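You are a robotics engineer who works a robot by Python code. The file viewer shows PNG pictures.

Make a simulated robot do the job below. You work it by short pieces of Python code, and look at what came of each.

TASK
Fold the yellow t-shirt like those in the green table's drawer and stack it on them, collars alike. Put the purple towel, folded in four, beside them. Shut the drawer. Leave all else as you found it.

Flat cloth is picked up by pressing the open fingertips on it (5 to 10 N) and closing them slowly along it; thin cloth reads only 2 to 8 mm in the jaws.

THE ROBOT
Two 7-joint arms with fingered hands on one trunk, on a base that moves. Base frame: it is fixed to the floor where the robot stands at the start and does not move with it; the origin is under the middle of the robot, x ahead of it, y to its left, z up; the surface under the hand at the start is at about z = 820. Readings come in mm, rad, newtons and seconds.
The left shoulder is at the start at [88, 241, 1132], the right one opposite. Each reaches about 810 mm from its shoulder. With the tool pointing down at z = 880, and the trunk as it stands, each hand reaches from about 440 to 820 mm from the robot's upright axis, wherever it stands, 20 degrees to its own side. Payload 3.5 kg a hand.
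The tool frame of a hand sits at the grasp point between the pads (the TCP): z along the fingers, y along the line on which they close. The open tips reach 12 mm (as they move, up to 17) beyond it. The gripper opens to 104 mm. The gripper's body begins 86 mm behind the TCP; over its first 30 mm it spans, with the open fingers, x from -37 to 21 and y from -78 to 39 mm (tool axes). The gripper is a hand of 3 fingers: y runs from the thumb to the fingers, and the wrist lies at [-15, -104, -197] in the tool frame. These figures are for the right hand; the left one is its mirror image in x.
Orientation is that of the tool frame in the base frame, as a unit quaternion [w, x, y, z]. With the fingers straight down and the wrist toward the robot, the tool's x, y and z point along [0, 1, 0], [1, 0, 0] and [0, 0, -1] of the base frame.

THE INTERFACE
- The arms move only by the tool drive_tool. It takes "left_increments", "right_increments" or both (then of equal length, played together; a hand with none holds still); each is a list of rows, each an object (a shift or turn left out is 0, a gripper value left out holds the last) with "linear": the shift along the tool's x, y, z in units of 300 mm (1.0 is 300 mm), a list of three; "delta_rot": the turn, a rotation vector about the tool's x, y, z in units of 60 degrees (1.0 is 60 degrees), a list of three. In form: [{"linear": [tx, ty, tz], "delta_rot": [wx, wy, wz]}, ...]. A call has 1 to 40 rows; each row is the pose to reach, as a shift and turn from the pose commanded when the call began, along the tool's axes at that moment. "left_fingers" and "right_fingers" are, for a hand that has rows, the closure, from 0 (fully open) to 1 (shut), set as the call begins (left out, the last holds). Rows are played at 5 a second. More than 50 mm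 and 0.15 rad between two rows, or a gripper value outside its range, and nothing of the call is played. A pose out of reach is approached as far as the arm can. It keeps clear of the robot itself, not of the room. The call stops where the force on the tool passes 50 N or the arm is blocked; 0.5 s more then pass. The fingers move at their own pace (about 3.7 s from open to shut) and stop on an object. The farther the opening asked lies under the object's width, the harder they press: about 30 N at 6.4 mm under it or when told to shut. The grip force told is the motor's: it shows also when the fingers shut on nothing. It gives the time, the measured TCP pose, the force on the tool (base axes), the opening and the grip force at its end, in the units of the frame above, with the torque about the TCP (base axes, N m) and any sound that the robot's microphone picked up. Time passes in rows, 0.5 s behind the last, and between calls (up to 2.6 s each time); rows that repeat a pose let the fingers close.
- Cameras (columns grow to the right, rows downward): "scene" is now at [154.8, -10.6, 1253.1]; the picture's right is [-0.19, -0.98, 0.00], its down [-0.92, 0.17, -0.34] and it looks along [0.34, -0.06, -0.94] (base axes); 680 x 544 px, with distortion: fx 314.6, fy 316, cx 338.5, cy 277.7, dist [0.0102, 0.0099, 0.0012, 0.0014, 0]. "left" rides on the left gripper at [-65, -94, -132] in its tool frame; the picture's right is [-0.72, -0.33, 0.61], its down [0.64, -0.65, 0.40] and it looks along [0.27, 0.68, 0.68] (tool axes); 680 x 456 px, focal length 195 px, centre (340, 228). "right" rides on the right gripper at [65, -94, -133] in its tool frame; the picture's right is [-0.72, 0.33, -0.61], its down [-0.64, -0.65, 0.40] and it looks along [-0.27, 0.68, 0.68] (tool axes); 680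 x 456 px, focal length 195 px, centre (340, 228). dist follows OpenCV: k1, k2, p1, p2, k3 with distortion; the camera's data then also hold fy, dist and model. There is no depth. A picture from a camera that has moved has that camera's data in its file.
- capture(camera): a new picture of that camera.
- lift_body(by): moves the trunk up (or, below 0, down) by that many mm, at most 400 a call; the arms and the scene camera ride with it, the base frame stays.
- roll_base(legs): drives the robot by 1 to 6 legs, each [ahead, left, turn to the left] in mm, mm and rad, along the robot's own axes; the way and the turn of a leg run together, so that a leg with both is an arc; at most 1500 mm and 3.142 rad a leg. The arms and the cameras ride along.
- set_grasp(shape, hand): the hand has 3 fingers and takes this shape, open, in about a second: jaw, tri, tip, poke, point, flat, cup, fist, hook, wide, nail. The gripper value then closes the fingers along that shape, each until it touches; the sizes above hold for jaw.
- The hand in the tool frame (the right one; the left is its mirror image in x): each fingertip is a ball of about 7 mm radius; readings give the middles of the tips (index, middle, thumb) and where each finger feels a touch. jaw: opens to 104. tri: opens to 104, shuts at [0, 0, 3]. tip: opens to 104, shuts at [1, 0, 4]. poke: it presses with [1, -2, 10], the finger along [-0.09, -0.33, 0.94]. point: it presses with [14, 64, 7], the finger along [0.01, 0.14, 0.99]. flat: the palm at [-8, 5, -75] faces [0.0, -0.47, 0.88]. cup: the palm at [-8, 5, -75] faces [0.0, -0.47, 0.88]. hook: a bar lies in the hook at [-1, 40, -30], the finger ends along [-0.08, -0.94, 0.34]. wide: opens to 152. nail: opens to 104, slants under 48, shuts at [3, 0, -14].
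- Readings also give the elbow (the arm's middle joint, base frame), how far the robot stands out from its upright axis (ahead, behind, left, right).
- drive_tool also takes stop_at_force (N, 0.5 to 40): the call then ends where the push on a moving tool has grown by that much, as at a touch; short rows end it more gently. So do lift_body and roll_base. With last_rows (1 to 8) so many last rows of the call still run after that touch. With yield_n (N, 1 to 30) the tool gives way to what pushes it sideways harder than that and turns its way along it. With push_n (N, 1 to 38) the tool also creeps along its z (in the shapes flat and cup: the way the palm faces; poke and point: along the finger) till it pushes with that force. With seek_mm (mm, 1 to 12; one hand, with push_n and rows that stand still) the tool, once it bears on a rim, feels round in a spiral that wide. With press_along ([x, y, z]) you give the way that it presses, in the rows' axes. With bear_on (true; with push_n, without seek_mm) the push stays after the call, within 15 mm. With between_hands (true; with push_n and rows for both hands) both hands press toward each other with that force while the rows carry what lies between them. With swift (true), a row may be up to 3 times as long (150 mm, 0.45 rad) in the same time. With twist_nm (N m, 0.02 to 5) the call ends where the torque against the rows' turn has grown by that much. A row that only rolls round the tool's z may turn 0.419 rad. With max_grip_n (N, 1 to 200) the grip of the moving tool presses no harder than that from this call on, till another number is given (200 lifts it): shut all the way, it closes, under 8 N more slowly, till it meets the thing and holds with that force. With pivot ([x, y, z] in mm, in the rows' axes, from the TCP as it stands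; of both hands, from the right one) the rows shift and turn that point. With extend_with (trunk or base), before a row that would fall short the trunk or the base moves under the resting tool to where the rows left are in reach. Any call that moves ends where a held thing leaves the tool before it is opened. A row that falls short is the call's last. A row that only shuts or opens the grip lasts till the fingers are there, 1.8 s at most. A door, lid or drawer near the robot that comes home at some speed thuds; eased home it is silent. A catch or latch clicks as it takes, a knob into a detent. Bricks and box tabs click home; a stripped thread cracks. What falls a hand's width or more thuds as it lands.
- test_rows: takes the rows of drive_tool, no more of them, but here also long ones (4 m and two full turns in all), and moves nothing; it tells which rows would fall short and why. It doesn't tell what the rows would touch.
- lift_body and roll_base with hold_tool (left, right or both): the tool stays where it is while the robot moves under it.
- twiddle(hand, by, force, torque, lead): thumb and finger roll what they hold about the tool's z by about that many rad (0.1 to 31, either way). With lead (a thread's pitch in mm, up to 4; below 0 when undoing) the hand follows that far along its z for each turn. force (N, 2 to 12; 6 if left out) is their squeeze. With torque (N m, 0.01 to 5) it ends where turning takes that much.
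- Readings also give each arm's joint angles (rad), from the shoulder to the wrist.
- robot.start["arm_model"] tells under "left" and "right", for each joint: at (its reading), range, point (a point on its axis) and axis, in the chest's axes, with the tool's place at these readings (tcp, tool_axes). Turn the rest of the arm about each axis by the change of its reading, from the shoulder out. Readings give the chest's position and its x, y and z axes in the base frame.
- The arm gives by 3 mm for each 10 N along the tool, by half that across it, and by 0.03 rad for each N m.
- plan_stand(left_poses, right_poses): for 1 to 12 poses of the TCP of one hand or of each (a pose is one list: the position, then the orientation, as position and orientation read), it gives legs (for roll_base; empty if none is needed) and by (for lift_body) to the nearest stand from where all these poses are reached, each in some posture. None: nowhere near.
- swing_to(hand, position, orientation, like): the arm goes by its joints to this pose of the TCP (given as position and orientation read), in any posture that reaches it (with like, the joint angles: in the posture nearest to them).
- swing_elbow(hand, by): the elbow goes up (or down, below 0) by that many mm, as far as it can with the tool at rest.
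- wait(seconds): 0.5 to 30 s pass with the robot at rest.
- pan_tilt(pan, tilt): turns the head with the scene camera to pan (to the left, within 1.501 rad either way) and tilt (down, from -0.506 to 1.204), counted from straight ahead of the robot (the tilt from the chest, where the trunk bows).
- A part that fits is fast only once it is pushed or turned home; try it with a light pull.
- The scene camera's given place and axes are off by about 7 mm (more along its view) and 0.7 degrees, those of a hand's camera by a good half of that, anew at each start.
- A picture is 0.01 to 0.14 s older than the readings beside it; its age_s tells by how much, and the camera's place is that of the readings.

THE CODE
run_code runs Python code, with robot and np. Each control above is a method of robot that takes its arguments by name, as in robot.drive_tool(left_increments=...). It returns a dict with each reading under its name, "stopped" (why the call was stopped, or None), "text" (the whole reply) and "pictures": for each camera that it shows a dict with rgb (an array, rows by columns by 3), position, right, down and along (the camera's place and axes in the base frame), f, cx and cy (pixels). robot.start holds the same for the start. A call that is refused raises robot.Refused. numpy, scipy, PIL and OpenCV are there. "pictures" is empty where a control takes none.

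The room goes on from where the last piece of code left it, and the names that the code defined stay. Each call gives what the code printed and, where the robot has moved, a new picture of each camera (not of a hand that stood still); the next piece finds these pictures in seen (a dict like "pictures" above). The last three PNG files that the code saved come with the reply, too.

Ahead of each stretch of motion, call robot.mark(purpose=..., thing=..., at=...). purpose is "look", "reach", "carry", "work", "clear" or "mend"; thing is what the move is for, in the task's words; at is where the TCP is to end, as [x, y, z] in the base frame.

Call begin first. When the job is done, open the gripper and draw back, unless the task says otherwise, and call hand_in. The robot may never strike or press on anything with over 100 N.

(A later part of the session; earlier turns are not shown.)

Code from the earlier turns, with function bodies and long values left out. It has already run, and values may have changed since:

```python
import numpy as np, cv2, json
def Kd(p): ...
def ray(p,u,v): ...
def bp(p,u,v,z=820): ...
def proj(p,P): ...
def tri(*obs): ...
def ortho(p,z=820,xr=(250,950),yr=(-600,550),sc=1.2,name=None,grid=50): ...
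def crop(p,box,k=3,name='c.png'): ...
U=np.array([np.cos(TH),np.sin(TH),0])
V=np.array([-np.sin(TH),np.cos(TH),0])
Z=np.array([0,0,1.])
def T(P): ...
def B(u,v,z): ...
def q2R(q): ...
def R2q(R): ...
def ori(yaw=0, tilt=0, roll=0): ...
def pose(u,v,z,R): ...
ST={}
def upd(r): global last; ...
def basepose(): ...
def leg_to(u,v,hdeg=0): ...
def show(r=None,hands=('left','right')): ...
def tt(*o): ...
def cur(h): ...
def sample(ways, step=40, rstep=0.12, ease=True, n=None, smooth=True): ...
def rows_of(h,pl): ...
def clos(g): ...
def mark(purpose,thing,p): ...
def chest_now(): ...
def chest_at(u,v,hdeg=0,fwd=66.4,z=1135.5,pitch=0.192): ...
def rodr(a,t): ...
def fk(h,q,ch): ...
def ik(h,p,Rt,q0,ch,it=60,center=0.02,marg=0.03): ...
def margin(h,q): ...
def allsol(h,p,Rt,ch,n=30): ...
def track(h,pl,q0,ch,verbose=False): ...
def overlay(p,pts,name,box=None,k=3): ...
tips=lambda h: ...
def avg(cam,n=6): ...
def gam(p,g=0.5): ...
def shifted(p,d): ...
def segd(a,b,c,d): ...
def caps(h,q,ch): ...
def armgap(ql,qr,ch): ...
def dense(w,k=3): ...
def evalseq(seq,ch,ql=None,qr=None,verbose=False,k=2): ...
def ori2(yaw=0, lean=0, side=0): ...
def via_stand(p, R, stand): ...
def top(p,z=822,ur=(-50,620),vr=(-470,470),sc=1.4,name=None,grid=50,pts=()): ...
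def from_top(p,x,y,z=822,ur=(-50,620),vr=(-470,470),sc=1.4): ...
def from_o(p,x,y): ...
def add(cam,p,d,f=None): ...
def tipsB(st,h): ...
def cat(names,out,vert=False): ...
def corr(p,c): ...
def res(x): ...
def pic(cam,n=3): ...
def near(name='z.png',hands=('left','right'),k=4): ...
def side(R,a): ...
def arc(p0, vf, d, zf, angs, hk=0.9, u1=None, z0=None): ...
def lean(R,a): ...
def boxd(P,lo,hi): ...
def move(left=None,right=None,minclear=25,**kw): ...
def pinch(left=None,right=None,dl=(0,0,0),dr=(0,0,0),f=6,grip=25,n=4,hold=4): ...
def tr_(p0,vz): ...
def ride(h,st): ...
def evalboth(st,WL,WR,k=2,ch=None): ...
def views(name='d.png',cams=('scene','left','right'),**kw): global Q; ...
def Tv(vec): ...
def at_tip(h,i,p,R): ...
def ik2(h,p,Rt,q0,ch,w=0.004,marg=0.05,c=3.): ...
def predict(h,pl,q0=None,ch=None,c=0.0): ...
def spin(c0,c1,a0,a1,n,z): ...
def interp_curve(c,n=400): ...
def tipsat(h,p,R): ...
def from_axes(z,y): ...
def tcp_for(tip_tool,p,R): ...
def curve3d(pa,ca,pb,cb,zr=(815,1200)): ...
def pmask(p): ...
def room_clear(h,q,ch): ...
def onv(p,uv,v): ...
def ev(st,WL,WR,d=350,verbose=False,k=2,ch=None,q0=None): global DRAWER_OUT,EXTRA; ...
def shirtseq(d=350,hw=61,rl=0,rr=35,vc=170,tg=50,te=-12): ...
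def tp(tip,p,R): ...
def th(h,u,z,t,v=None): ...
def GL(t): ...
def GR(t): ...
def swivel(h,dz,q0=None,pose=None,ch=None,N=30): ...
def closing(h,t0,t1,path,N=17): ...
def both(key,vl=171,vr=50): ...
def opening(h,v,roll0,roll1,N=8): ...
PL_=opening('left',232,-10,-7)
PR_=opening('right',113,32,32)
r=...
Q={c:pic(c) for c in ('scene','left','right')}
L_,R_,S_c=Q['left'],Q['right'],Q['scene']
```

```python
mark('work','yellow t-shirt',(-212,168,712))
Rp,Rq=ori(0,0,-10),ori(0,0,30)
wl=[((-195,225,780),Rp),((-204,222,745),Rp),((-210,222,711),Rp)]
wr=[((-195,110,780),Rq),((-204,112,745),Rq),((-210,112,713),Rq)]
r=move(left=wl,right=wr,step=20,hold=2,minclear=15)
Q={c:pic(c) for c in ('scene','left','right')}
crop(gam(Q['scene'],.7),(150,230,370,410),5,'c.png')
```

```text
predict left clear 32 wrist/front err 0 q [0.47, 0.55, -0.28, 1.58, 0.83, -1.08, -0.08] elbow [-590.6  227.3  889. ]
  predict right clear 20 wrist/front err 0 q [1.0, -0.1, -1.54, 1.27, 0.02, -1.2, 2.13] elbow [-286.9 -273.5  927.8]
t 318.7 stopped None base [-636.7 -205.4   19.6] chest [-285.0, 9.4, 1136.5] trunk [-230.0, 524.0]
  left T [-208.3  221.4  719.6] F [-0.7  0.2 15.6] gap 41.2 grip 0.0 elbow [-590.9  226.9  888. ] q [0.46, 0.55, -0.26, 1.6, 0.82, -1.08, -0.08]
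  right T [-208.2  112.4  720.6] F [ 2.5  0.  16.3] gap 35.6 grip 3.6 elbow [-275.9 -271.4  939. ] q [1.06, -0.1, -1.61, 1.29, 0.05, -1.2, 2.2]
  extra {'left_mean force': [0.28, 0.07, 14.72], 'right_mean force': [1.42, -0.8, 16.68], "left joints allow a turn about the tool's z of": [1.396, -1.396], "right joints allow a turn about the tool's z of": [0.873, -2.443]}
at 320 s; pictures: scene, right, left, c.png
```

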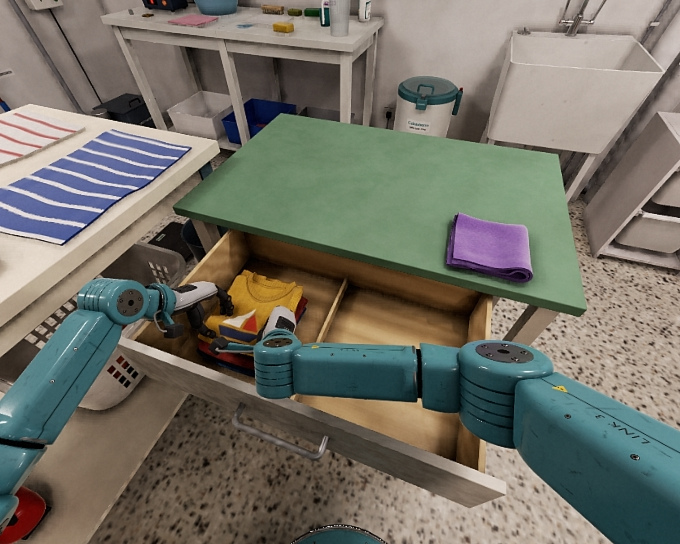

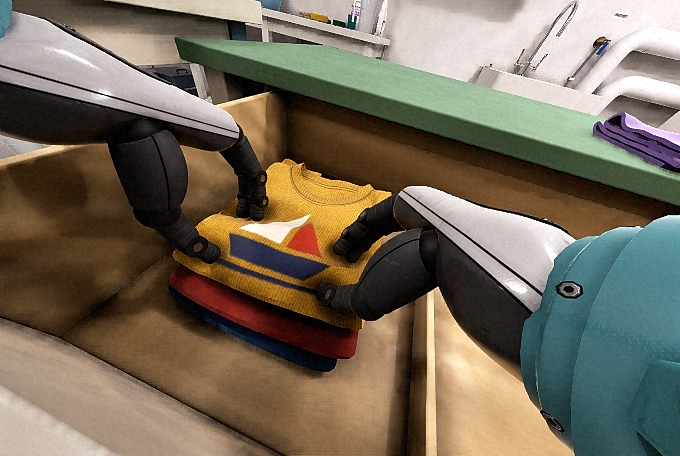

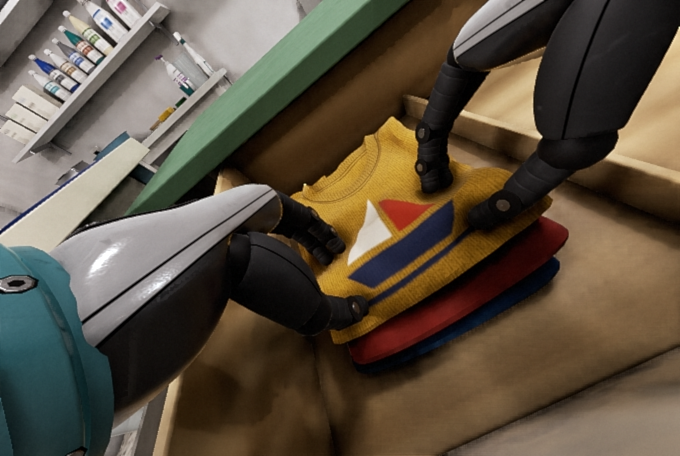

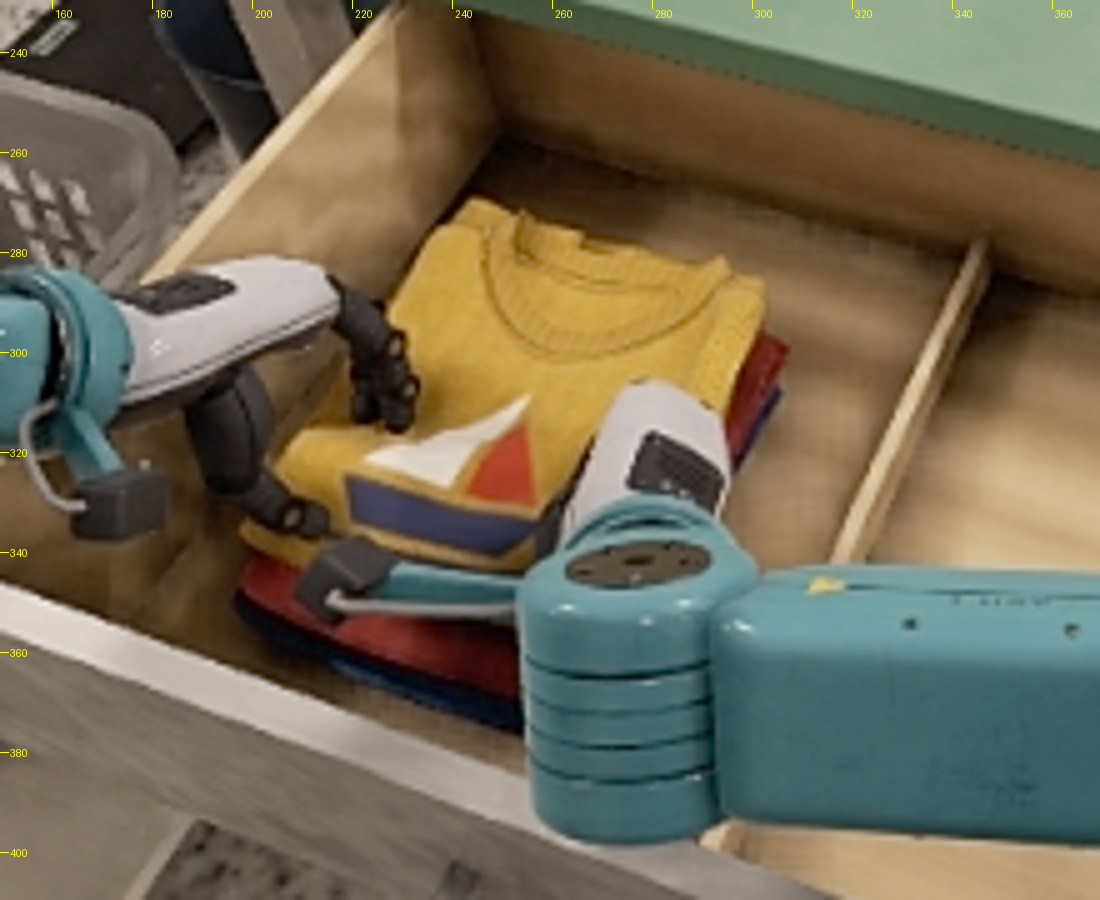

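```python
top(Q['scene'],z=830,ur=(-40,220),vr=(-410,-150),sc=3,name='a.png',grid=20)
def towelseq(vc=-85,hw=54,rl=-28,rr=14,tg=60):
    key=[((-60,860),35),((-35,832),50),((-5,818),tg),((12,816),tg),((-14,834),tg-3),((-25,900),45),((-50,965),30),((-150,900),22),((-222,790),14),((-160,745),2),((-108,672),-10),((-80,675),6),((-120,790),14)]
    return [((u,vc+hw,z),ori(0,t,rl)) for (u,z),t in key],[((u,vc-hw,z),ori(0,t,rr)) for (u,z),t in key]
for rl,rr in ((-28,14),(-22,20),(-35,8)):
    WL,WR=towelseq(rl=rl,rr=rr)
    _=ev(tuple(basepose()),[cur('left'),((-170,200,800),ori(0,15,-15)),((-110,90,860),ori(0,30,rl))]+WL,[cur('right'),((-170,60,850),ori(0,10,20)),((30,-85,850),ori(0,10,rr))]+WR,d=340,ch=chest_now(),q0={h:ST[h+'_joint angles'] for h in ('left','right')},verbose=(rl==-28))
```

```text
(np.float64(-636.7023631654184), np.float64(-205.3589071347326), np.float64(19.559239276068283))  | l err 0 marg 0.20 clear -13 fore/front | r err 0 marg 0.10 clear 15 fore/sideR | gap 40
    l [0.46, 0.55, -0.26, 1.6, 0.82, -1.08, -0.08] 0 [-592.4  225.5  889. ] 37 wrist/front
    l [0.47, 0.53, -0.18, 1.73, 0.93, -1.01, -0.09] 0 [-588.2  223.7  888.5] 90 wrist/front
    l [0.52, 0.32, -0.24, 1.74, 0.99, -0.84, -0.12] 0 [-550.1  173.4  868.8] 77 fore/front
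    l [0.55, 0.03, -0.39, 1.64, 0.66, -0.69, -0.06] 0 [-509.8   92.2  859.4] 53 fore/front
    l [0.54, 0.01, -0.41, 1.36, 1.44, -0.34, -0.96] 0 [-509.8   87.1  858.6] 8 fore/front
    l [0.62, -0.2, -0.1, 0.98, 1.94, -0.61, -1.83] 0 [-471.9   40.3  876.6] -13 fore/front
    l [0.71, -0.2, -0.12, 0.84, 2.06, -0.62, -1.94] 0 [-451.4   47.8  890.5] -3 fore/front
    l [0.59, -0.05, -0.36, 1.17, 1.99, -0.4, -1.61] 0 [-489.3   73.9  867.3] -2 fore/front
    l [0.58, -0.13, -0.24, 1.54, 0.82, -0.64, -0.43] 0 [-485.6   54.   868.3] 53 fore/front
    l [0.74, -0.11, -0.28, 1.75, 0.51, -1.11, 0.11] 0 [-450.1   73.6  892.5] 82 upper/front
    l [0.46, 0.04, -0.33, 2.07, 0.5, -1.22, 0.24] 0 [-533.9   89.   849.3] 101 fore/front
    l [0.17, 0.16, -0.35, 2.1, 0.52, -1.07, 0.19] 0 [-626.8   93.   833. ] 56 wrist/front
    l [0.44, 0.07, -0.4, 1.69, 0.53, -1.15, 0.23] 0 [-542.7   93.7  847. ] 39 fore/front
    l [0.72, -0.04, -0.45, 1.05, 0.6, -1.04, 0.15] 0 [-459.7   86.6  887.1] 20 fore/front
    l [0.66, -0.01, -0.48, 1.08, 0.7, -0.74, -0.02] 0 [-477.    90.   876.3] -2 fore/front
    l [0.5, 0.11, -0.45, 1.71, 0.56, -0.98, 0.22] 0 [-529.9  108.   853.9] 50 fore/front
    r [1.05, -0.09, -1.6, 1.29, 0.04, -1.2, 2.19] 0 [-279.1 -273.3  937.4] 24 wrist/front
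    r [1.29, 0.02, -1.5, 1.66, 0.22, -1.64, 1.96] 0 [-225.3 -290.   996.4] 144 wrist/front
    r [1.39, 0.46, -1.41, 1.52, 0.43, -1.22, 1.61] 0 [-185.2 -415.2 1034. ] 115 wrist/green
    r [1.19, 0.64, -1.58, 2.07, -0.28, -1.57, 1.87] 0 [-213.2 -475.8  991.9] 116 fore/front
    r [1.09, 0.58, -1.67, 1.84, -0.66, -1.52, 1.99] 0 [-227.9 -465.5  963.6] 52 fore/front
    r [1.04, 0.52, -1.67, 1.59, -0.88, -1.47, 2.12] 0 [-236.4 -450.8  947.5] 17 fore/sideR
    r [1.02, 0.51, -1.63, 1.53, -0.89, -1.4, 2.13] 0 [-237.8 -449.   945.3] 15 fore/sideR
    r [1.0, 0.56, -1.58, 1.71, -0.84, -1.44, 2.01] 0 [-241.  -463.7  945.5] 34 fore/sideR
    r [1.1, 0.64, -1.42, 2.02, -0.46, -1.49, 1.74] 0 [-223.5 -480.6  976.9] 120 fore/sideR
    r [1.24, 0.63, -1.21, 2.2, 0.04, -1.67, 1.56] 0 [-202.2 -472.2 1012.3] 198 fore/sideR
    r [1.07, 0.55, -1.32, 2.37, -0.06, -1.9, 1.66] 0 [-225.  -456.2  964.7] 151 fore/sideR
    r [0.79, 0.51, -1.45, 2.29, -0.27, -1.82, 1.77] 0 [-280.7 -463.8  905.2] 67 wrist/front
    r [0.83, 0.58, -1.27, 2.06, 0.08, -1.5, 1.72] 0 [-267.4 -481.2  922.8] 81 fore/sideR
    r [0.86, 0.53, -1.21, 1.64, 0.36, -1.18, 1.56] 0 [-259.7 -464.6  924.9] 47 fore/sideR
    r [0.81, 0.52, -1.25, 1.64, -0.01, -1.14, 1.7] 0 [-271.3 -465.6  913.9] 27 fore/sideR
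    r [0.84, 0.58, -1.23, 2.09, -0.09, -1.53, 1.66] 0 [-263.8 -480.6  926.1] 93 fore/sideR
(np.float64(-636.7023631654184), np.float64(-205.3589071347326), np.float64(19.559239276068283))  | l err 0 marg 0.37 clear -4 fore/front | r err 0 marg 0.10 clear 6 fore/sideR | gap 40
(np.float64(-636.7023631654184), np.float64(-205.3589071347326), np.float64(19.559239276068283))  | l err 0 marg 0.21 clear -8 fore/front | r err 0 marg 0.01 clear 22 fore/sideR | gap 40
at 320 s; pictures: a.png
```

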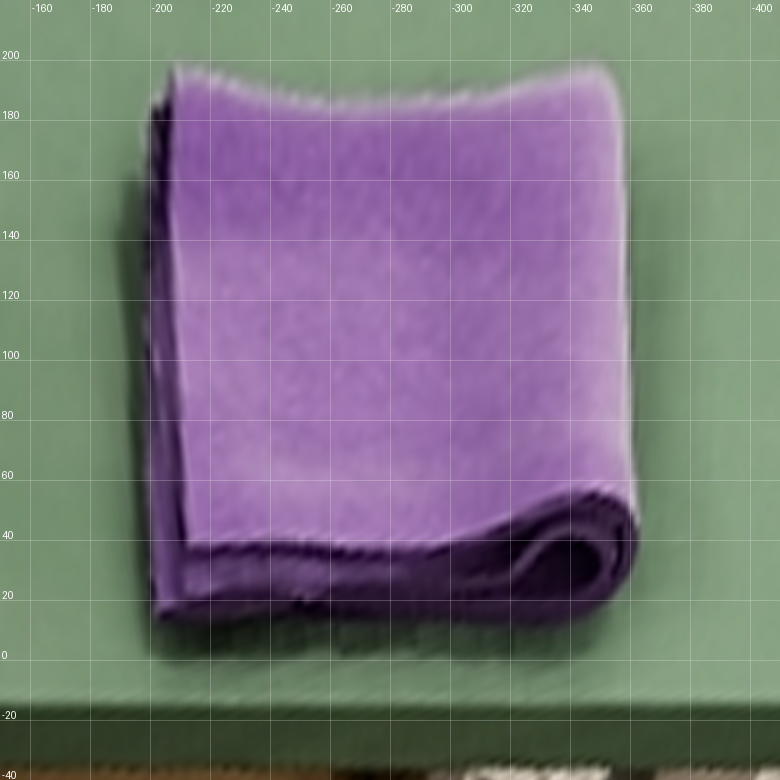

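```python
mark('reach','purple towel',(104,-279,842))
EXTRA={'stack':([-270,75,645],[-40,268,742])}
wl=[((-205,222,775),ori(0,3,-10)),((-215,205,830),ori(0,22,-6)),((-250,180,860),ori(0,38,-2)),((-280,160,868),ori(0,46))]
wr=[((-203,110,775),ori(0,3,28)),((-150,20,870),ori(0,8,18)),((10,-190,900),ori(0,4,5)),((104,-279,868),ori(0,0,0))]
r=move(left=wl,right=wr,rf=clos(22),step=42,minclear=15)
Q={c:pic(c) for c in ('scene','left','right')}
crop(gam(Q['scene'],.7),(160,230,370,400),5,'c.png')
top(gam(Q['right'],.8),z=832,ur=(-40,220),vr=(-410,-150),sc=3,name='a.png',grid=20)
```

```text
t 322.0 stopped stopped in row 4 (right hand): the held thing left the tool; the commanded pose is now the measured one base [-636.8 -205.4   19.6] chest [-282.7, 10.2, 1135.8] trunk [-230.0, 524.0]
  left T [-208.3  216.7  800.2] F [-1.1  0.5  0.6] gap 42.5 grip 0.1 elbow [-615.2  236.7  893. ] q [0.39, 0.61, -0.16, 1.88, 0.82, -1.1, 0.02]
  right T [-182.5   78.2  822.3] F [-0.9  0.1  0.3] gap 20.1 grip 0.1 elbow [-231.6 -283.   987. ] q [1.25, -0.01, -1.52, 1.59, 0.26, -1.54, 2.02]
  extra {"left joints allow a turn about the tool's z of": [3.142, -1.571], "right joints allow a turn about the tool's z of": [1.396, -3.316], 'stopped in row 4 (right hand)': 'the held thing left the tool; the commanded pose is now the measured one'}
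at 322 s; pictures: scene, right, left, c.png, a.png
```

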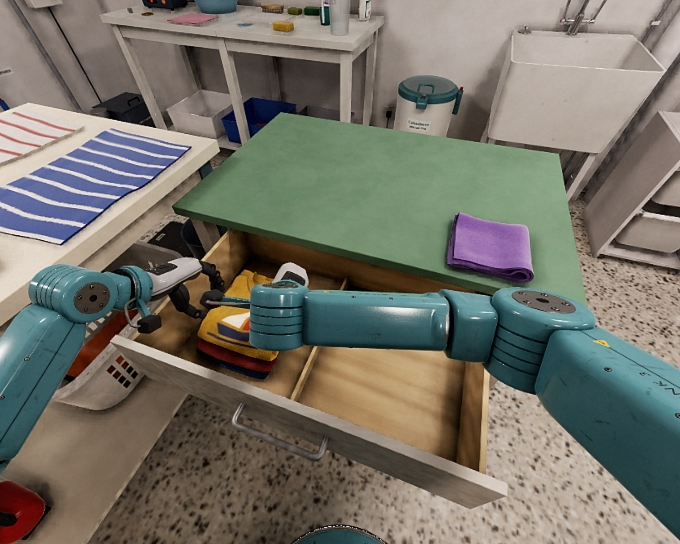

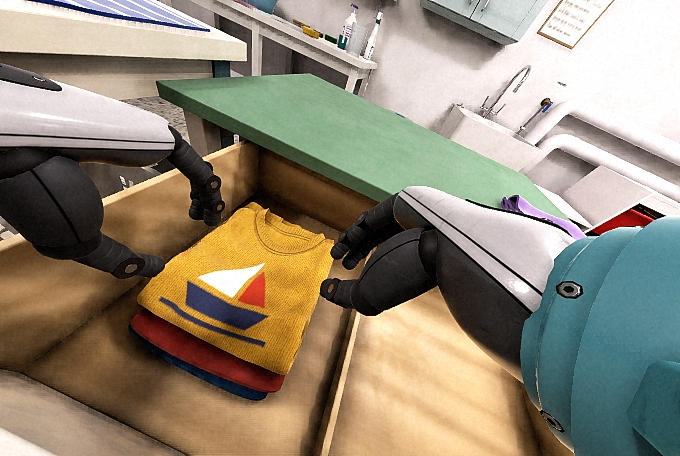

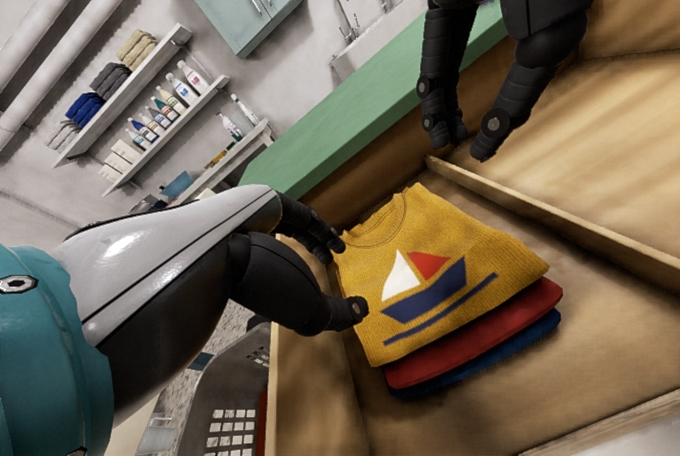

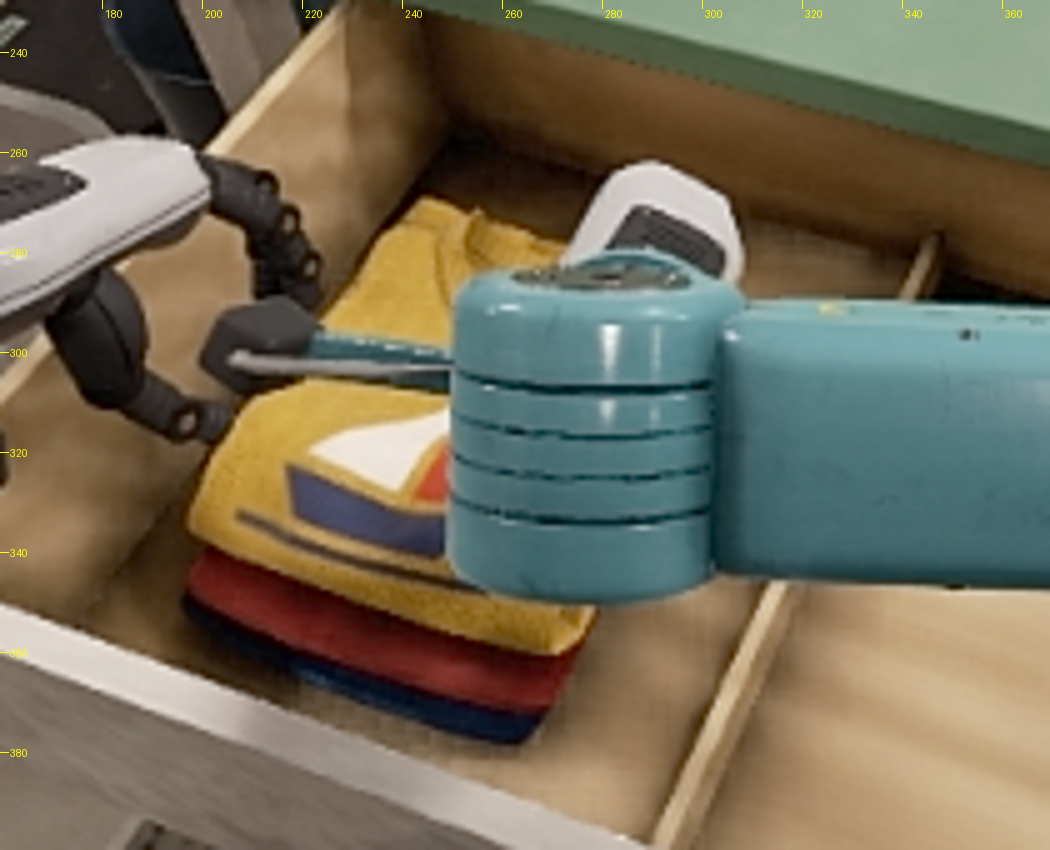

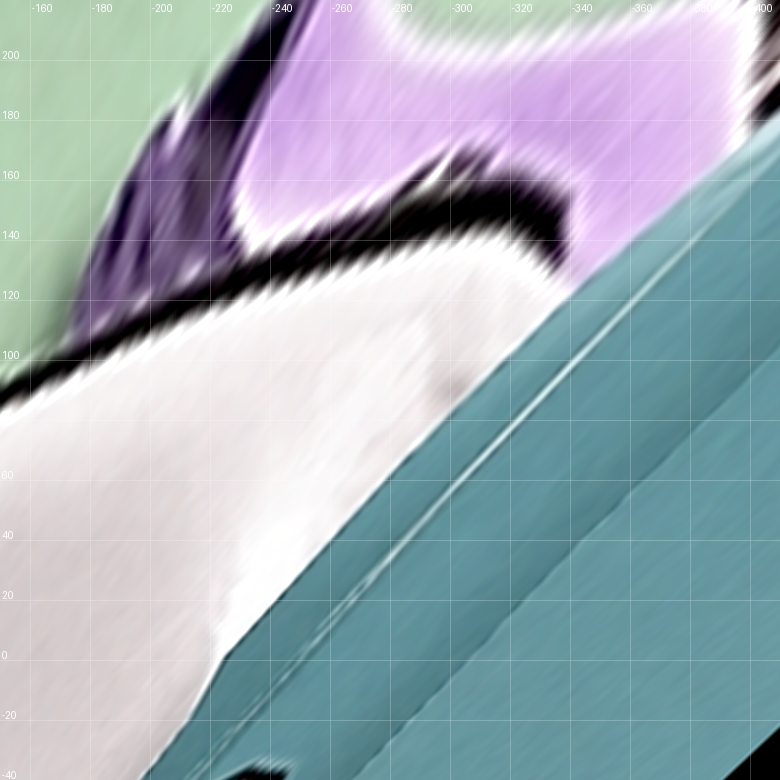

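```python
L_,R_=Q['left'],Q['right']
for n,a,b in (('sail top',(398,248),(264,263)),('sail left',(381,301),(198,279)),('sail right',(420,284),(232,299)),('red right',(450,258),(266,308)),('hull left',(381,312),(188,281)),('hull right',(465,256),(267,315)),('line left',(384,341),(160,297)),('line right',(496,272),(265,342))):
    print(n,end=' ');tt((L_,*a),(R_,*b))
r=move(left=wl[1:],right=wr[1:],step=42,minclear=15)
Q={c:pic(c) for c in ('scene','left','right')}
crop(gam(Q['scene'],.7),(160,230,370,400),5,'c.png')
top(gam(Q['right'],.8),z=832,ur=(-40,220),vr=(-410,-150),sc=3,name='a.png',grid=20)
```

```text
sail top [-154.   164.7  722.9] [0.3, 0.3]
sail left [-210.8  209.2  734.9] [1.8, 1.8]
sail right [-211.   167.9  724.9] [1.4, 1.4]
red right [-204.6  129.2  726.4] [1.1, 1.1]
hull left [-217.3  216.   731.5] [0.1, 0.1]
hull right [-215.7  121.6  737.5] [0.4, 0.4]
line left [-240.8  225.2  729.1] [0.1, 0.1]
line right [-235.2  110.6  724.3] [0.1, 0.1]
t 325.5 stopped None base [-636.7 -205.4   19.6] chest [-283.2, 10.1, 1136.3] trunk [-230.0, 524.0]
  left T [-280.2  159.9  868.2] F [-2.7  2.4  1.6] gap 42.2 grip 0.2 elbow [-768.4  150.8  881. ] q [-0.28, 0.47, 0.07, 2.36, 0.6, -0.4, -0.12]
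  right T [ 103.  -279.4  867.4] F [-0.5  0.7  0.3] gap 21.1 grip 0.0 elbow [-190.  -500.9 1072. ] q [1.48, 0.76, -1.33, 1.37, 0.82, -1.2, 1.03]
  extra {"left joints allow a turn about the tool's z of": [0.698, -0.349], "right joints allow a turn about the tool's z of": [1.222, -1.396]}
at 326 s; pictures: scene, right, left, c.png, a.png
```

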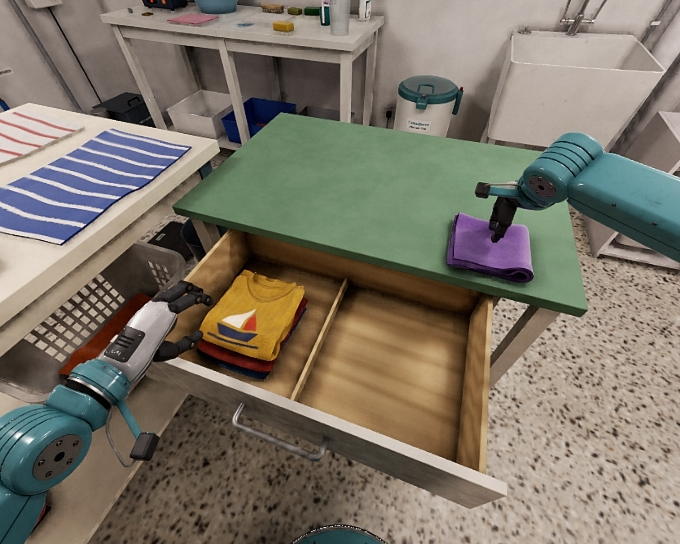

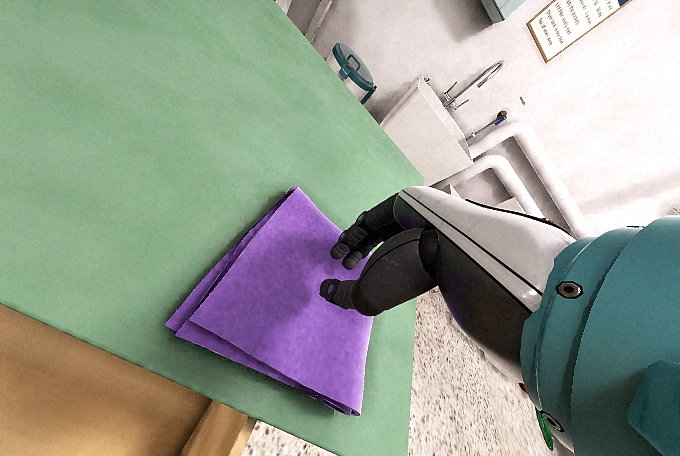

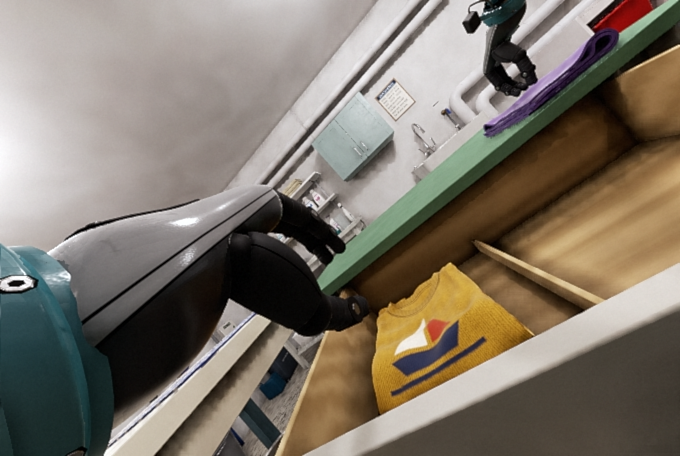

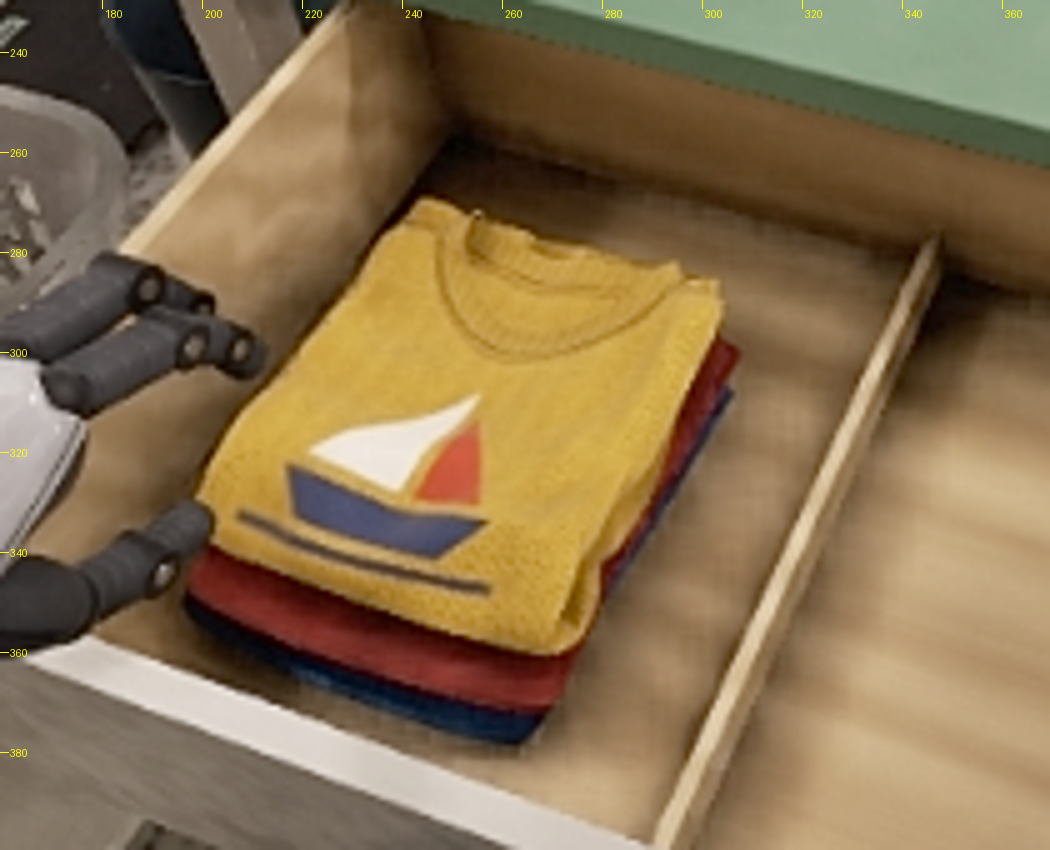

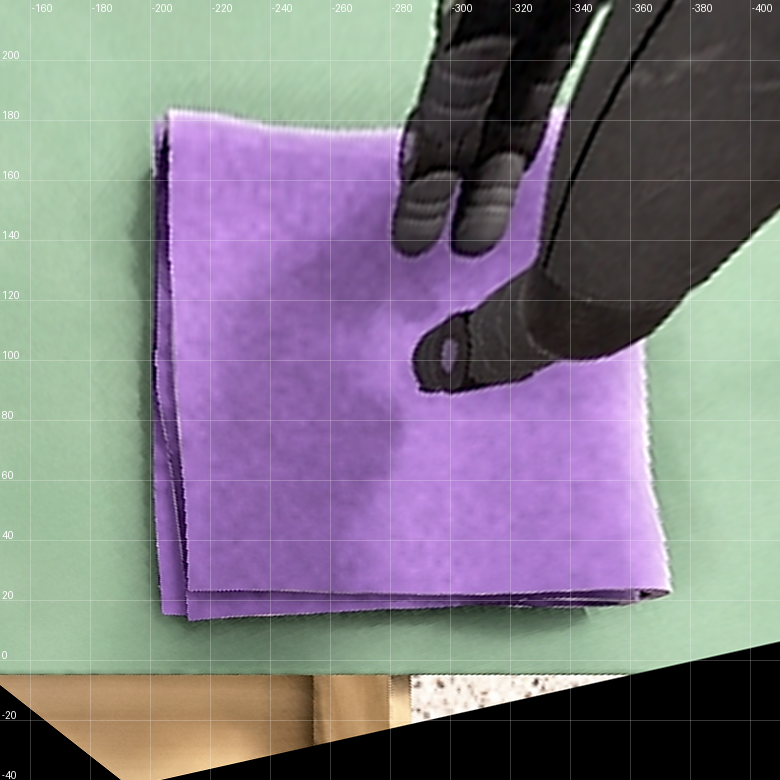

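```python
mark('carry','purple towel',(34,-88,840))
r=move(right=[((104,-279,847),None)],step=25,quiet=True)
r=move(right=[((104,-279,830),None)],stop_at_force=3.5,step=6)
p=cur('right')[0]
if r['stopped']:
    r=move(right=[((88,-170,p[2]),None),((34,-88,p[2]),None)],push_n=4.5,step=22)
Q={c:pic(c) for c in ('scene','left','right')}
for c in ('scene','right'): top(gam(Q[c],.8),z=830,ur=(-100,160),vr=(-220,40),sc=3,name=c+'_.png',grid=20)
cat(['scene_.png','right_.png'],'a.png')
```

```text
t 327.3 stopped stopped in row 3 (right hand): the force on the tool changed by as much as was asked; the commanded pose now lies on the row's line, as far along as the tool got base [-636.7 -205.4   19.6] chest [-283.6, 10.3, 1136.3] trunk [-230.0, 524.0]
  right T [ 103.8 -278.   846. ] F [-0.9  0.8  3.5] gap 21.7 grip 0.0 elbow [-191.5 -497.1 1061. ] q [1.43, 0.74, -1.33, 1.34, 0.78, -1.16, 1.04]
  extra {"right joints allow a turn about the tool's z of": [1.222, -1.396], 'stopped in row 3 (right hand)': "the force on the tool changed by as much as was asked; the commanded pose now lies on the row's line, as far along as the tool got"}
t 329.9 stopped None base [-636.7 -205.4   19.6] chest [-283.5, 10.1, 1136.3] trunk [-230.0, 524.0]
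  right T [ 35.8 -89.7 845.6] F [ 0.8 -1.1  4.3] gap 21.7 grip 0.0 elbow [-182.8 -360.5 1045. ] q [1.44, 0.28, -1.33, 1.23, 0.61, -1.4, 1.3]
  extra {"right joints allow a turn about the tool's z of": [0.873, -1.571]}
at 330 s; pictures: scene, right, a.png
```

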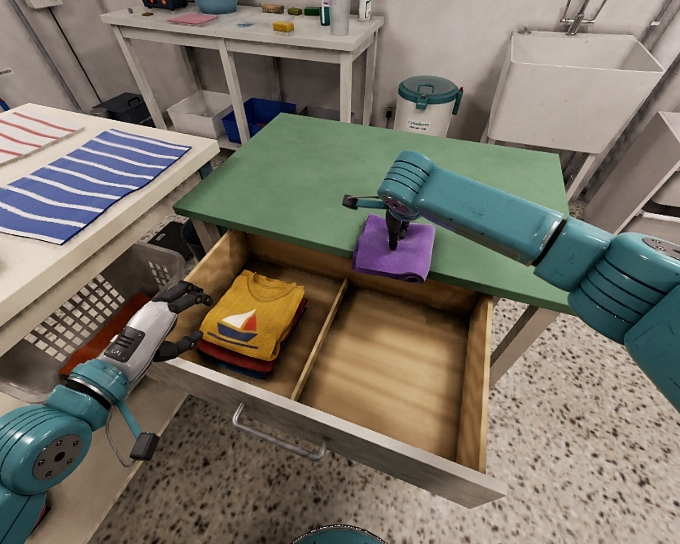

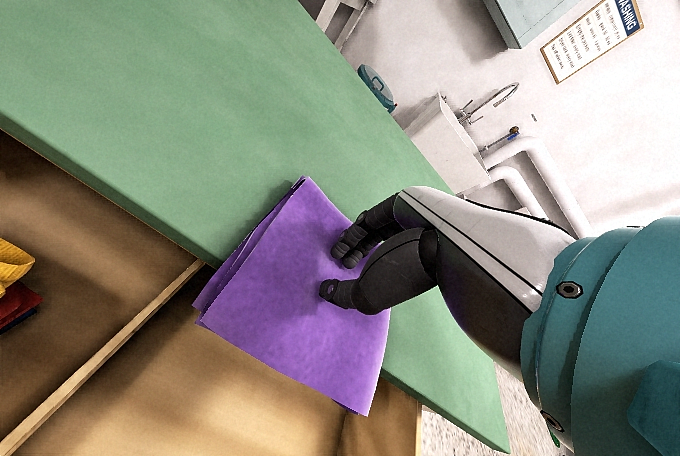

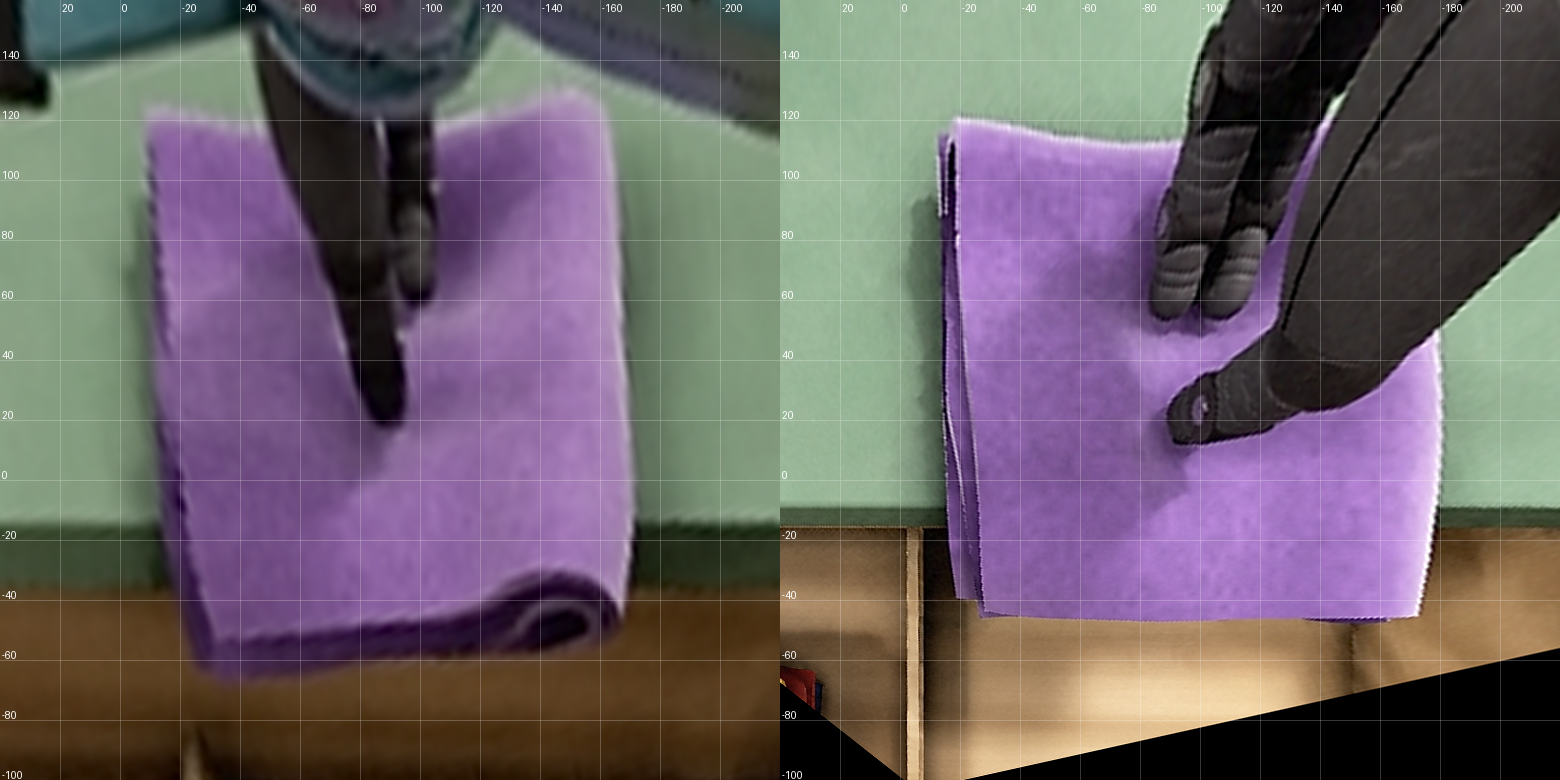

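```python
mark('reach','purple towel',(-14,-88,829))
r=move(right=[((34,-89,872),None)],step=25,quiet=True)
def GR(t): return ori(0,t,8)
VR=-87
def thg(u,z,t,g): R=GR(t);return (tp(np.array([0,-(8+g/2),2.5]),(u,VR,z),R),R)
r=move(right=[((-30,-88,880),GR(22)),thg(-88,815,45,72),thg(-72,790,60,72)],rf=clos(72),step=30,minclear=20)
Q={c:pic(c) for c in ('scene','left','right')}
crop(gam(Q['right'],.6),(170,160,440,400),4,'a.png')
crop(gam(Q['left'],.7),(370,70,500,200),6,'c.png')
print(tipsat('right',*cur('right')))
```

```text
predict right clear 8 fore/front err 0 q [1.03, 0.32, -1.69, 1.58, -0.82, -1.69, 1.92] elbow [-242.  -390.4  933.2]
Traceback (most recent call last):
  File "code157", line 7, in <module>
    r=move(right=[((-30,-88,880),GR(22)),thg(-88,815,45,72),thg(-72,790,60,72)],rf=clos(72),step=30,minclear=20)
  File "code41", line 32, in move
    if best[0]<minclear and not kw.get('test'): raise RuntimeError('arm too near the furniture: %s %.0f %s'%(h,*best))
                                                ^^^^^^^^^^^^^^^^^^^^^^^^^^^^^^^^^^^^^^^^^^^^^^^^^^^^^^^^^^^^^^^^^^^^^^
RuntimeError: arm too near the furniture: right 8 fore/front
at 331 s; pictures: scene, right
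```

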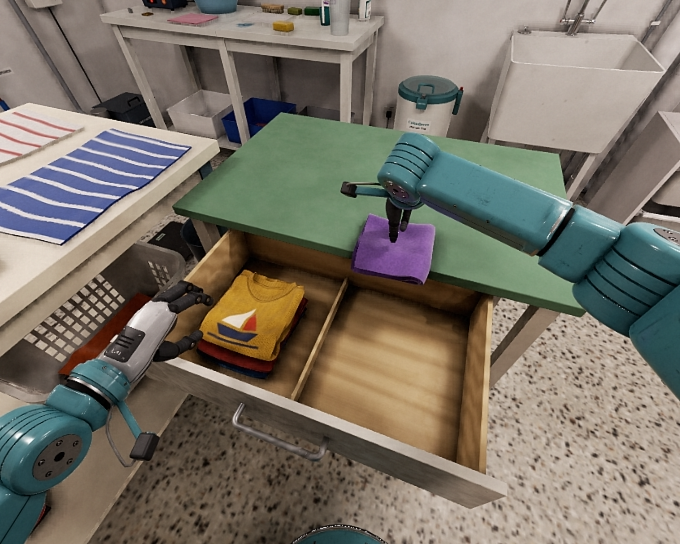

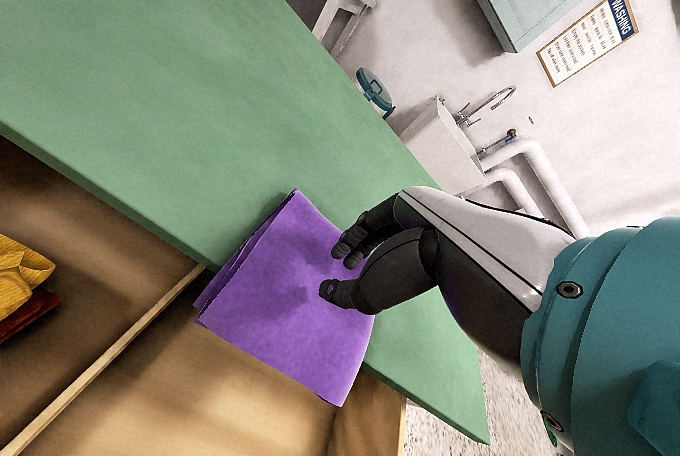

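```python
Q={c:pic(c) for c in ('scene','left','right')}
crop(gam(Q['left'],.7),(400,110,510,220),8,'a1.png');crop(gam(Q['scene'],.7),(335,200,445,310),8,'a2.png');cat(['a1.png','a2.png'],'a.png')
for rr in (8,16,24):
  for tg in (54,60):
    def GR(t): return ori(0,t,rr)
    W=[((-30,-88,880),GR(22)),thg(-80,815,42,72),thg(-62,790,tg-5,72),thg(-40,780,tg,72),thg(-18,778,tg,72),thg(-20,810,tg,72)]
    best,err,q,els=predict('right',dense([cur('right')]+W,3));print(rr,tg,'%.0f %s'%best,round(err),np.round(q,2).tolist(),els[-4])
```

```text
8 54 46 fore/front 0 [1.03, 0.36, -1.47, 1.56, -0.72, -1.47, 1.82] [-239.3 -392.7  936.1]
8 60 30 fore/front 0 [0.99, 0.34, -1.47, 1.51, -0.87, -1.47, 1.85] [-248.4 -388.4  926.1]
16 54 41 fore/sideR 0 [1.02, 0.44, -1.47, 1.61, -0.77, -1.34, 1.94] [-240.1 -417.2  935.7]
16 60 27 fore/sideR 0 [0.98, 0.42, -1.48, 1.56, -0.91, -1.36, 1.98] [-246.8 -412.2  927.8]
24 54 27 fore/sideR 0 [0.97, 0.5, -1.41, 1.63, -0.86, -1.17, 2.05] [-247.5 -439.4  930.3]
24 60 16 fore/sideR 0 [0.94, 0.49, -1.44, 1.58, -1.0, -1.2, 2.1] [-252.  -434.   924.6]
at 331 s; pictures: a.png
```

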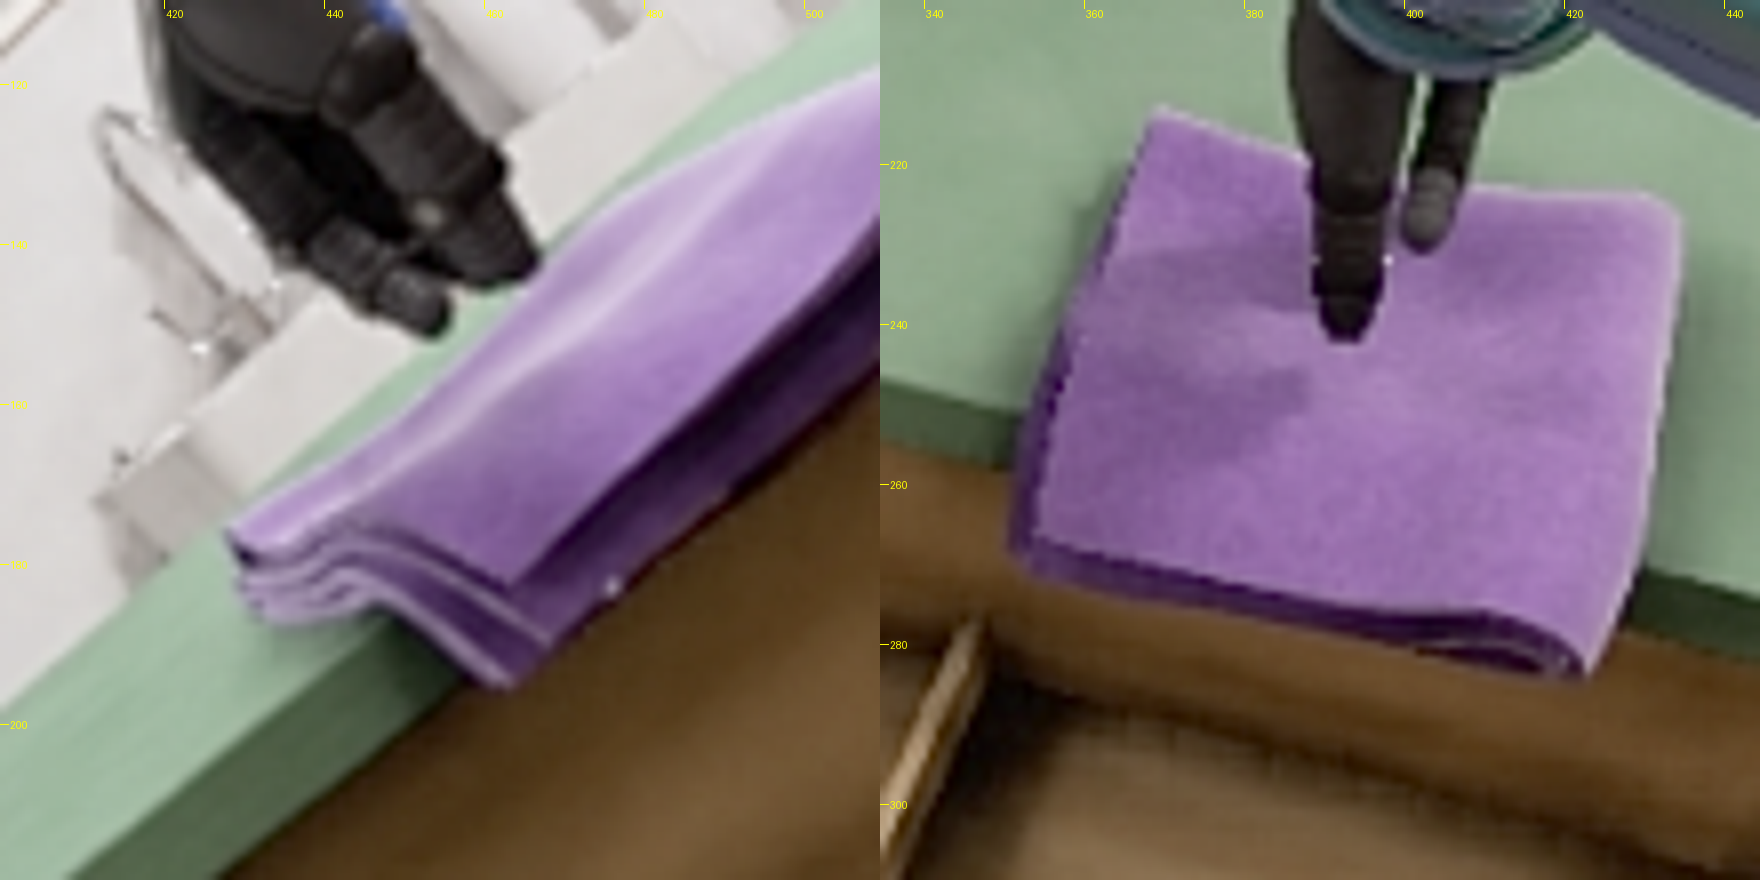

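```python
L_,R_,S_c=Q['left'],Q['right'],Q['scene']
print('bottom corner',end=' ');tt((L_,462.5,195.5),(R_,193,305))
print('top corner',end=' ');tt((L_,463,182.5),(R_,199,320),(S_c,354,266.5))
print('3rd corner',end=' ');tt((L_,468,190),(R_,195,321))
# lower edge seen by the left camera, cut with the plane u=-46
for pt in ((476,184),(490,172),(500,164),(509,156)):
    o,rr_=ray(L_,*pt);o=T(o);d=np.array([rr_@U,rr_@V,rr_@Z]);print(pt,o+d*(-45-o[0])/d[0])
for pt in ((480,166),(495,152),(509,139)):
    o,rr_=ray(L_,*pt);o=T(o);d=np.array([rr_@U,rr_@V,rr_@Z]);print('top',pt,o+d*(-46-o[0])/d[0])
```

```text
bottom corner [-33.7 -14.8 795.6] [2.1, 2.1]
top corner [-42.5 -25.9 815.8] [1.3, 1.7, 0.5]
3rd corner [-42.7 -24.4 799.7] [1.9, 1.9]
(476, 184) [-45. -37. 800.]
(490, 172) [-45.  -64.5 801.5]
(500, 164) [-45.  -82.8 801.8]
(509, 156) [-45.  -99.6 803. ]
top (480, 166) [-46.  -59.1 820.2]
top (495, 152) [-46.  -88.5 822.8]
top (509, 139) [ -46.  -114.6  825. ]
at 331 s; pictures: none, as the robot has not moved
```

```python
def GR(t): return ori(0,t,10)
W=[((-25,-88,885),GR(20)),thg(-88,825,36,84),thg(-68,792,50,84),thg(-45,775,55,84),thg(-23,769,56,84),thg(-27,786,56,84)]
r=move(right=W,rf=clos(84),step=20,rstep=.09,minclear=20)
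Q={c:pic(c) for c in ('scene','left','right')}
crop(gam(Q['right'],.6),(170,160,440,400),4,'a.png')
crop(gam(Q['left'],.7),(420,70,560,210),6,'c.png')
print(tipsat('right',*cur('right')))
```

```text
t 334.6 stopped None base [-636.7 -205.4   19.6] chest [-283.2, 10.1, 1136.3] trunk [-230.0, 524.0]
  right T [ -0.6 -88.2 828.8] F [-0.5  2.7  1. ] gap 85.9 grip 0.0 elbow [-213.6 -388.8  971. ] q [1.2, 0.34, -1.79, 1.51, -0.61, -1.57, 2.07]
  extra {"right joints allow a turn about the tool's z of": [2.094, -2.094]}
[array([ 28.9, -82.5, 867.8]), array([ 32.5, -98.8, 866.3]), array([-25.7, -88.1, 785.2])]
at 335 s; pictures: scene, right, a.png, c.png
```

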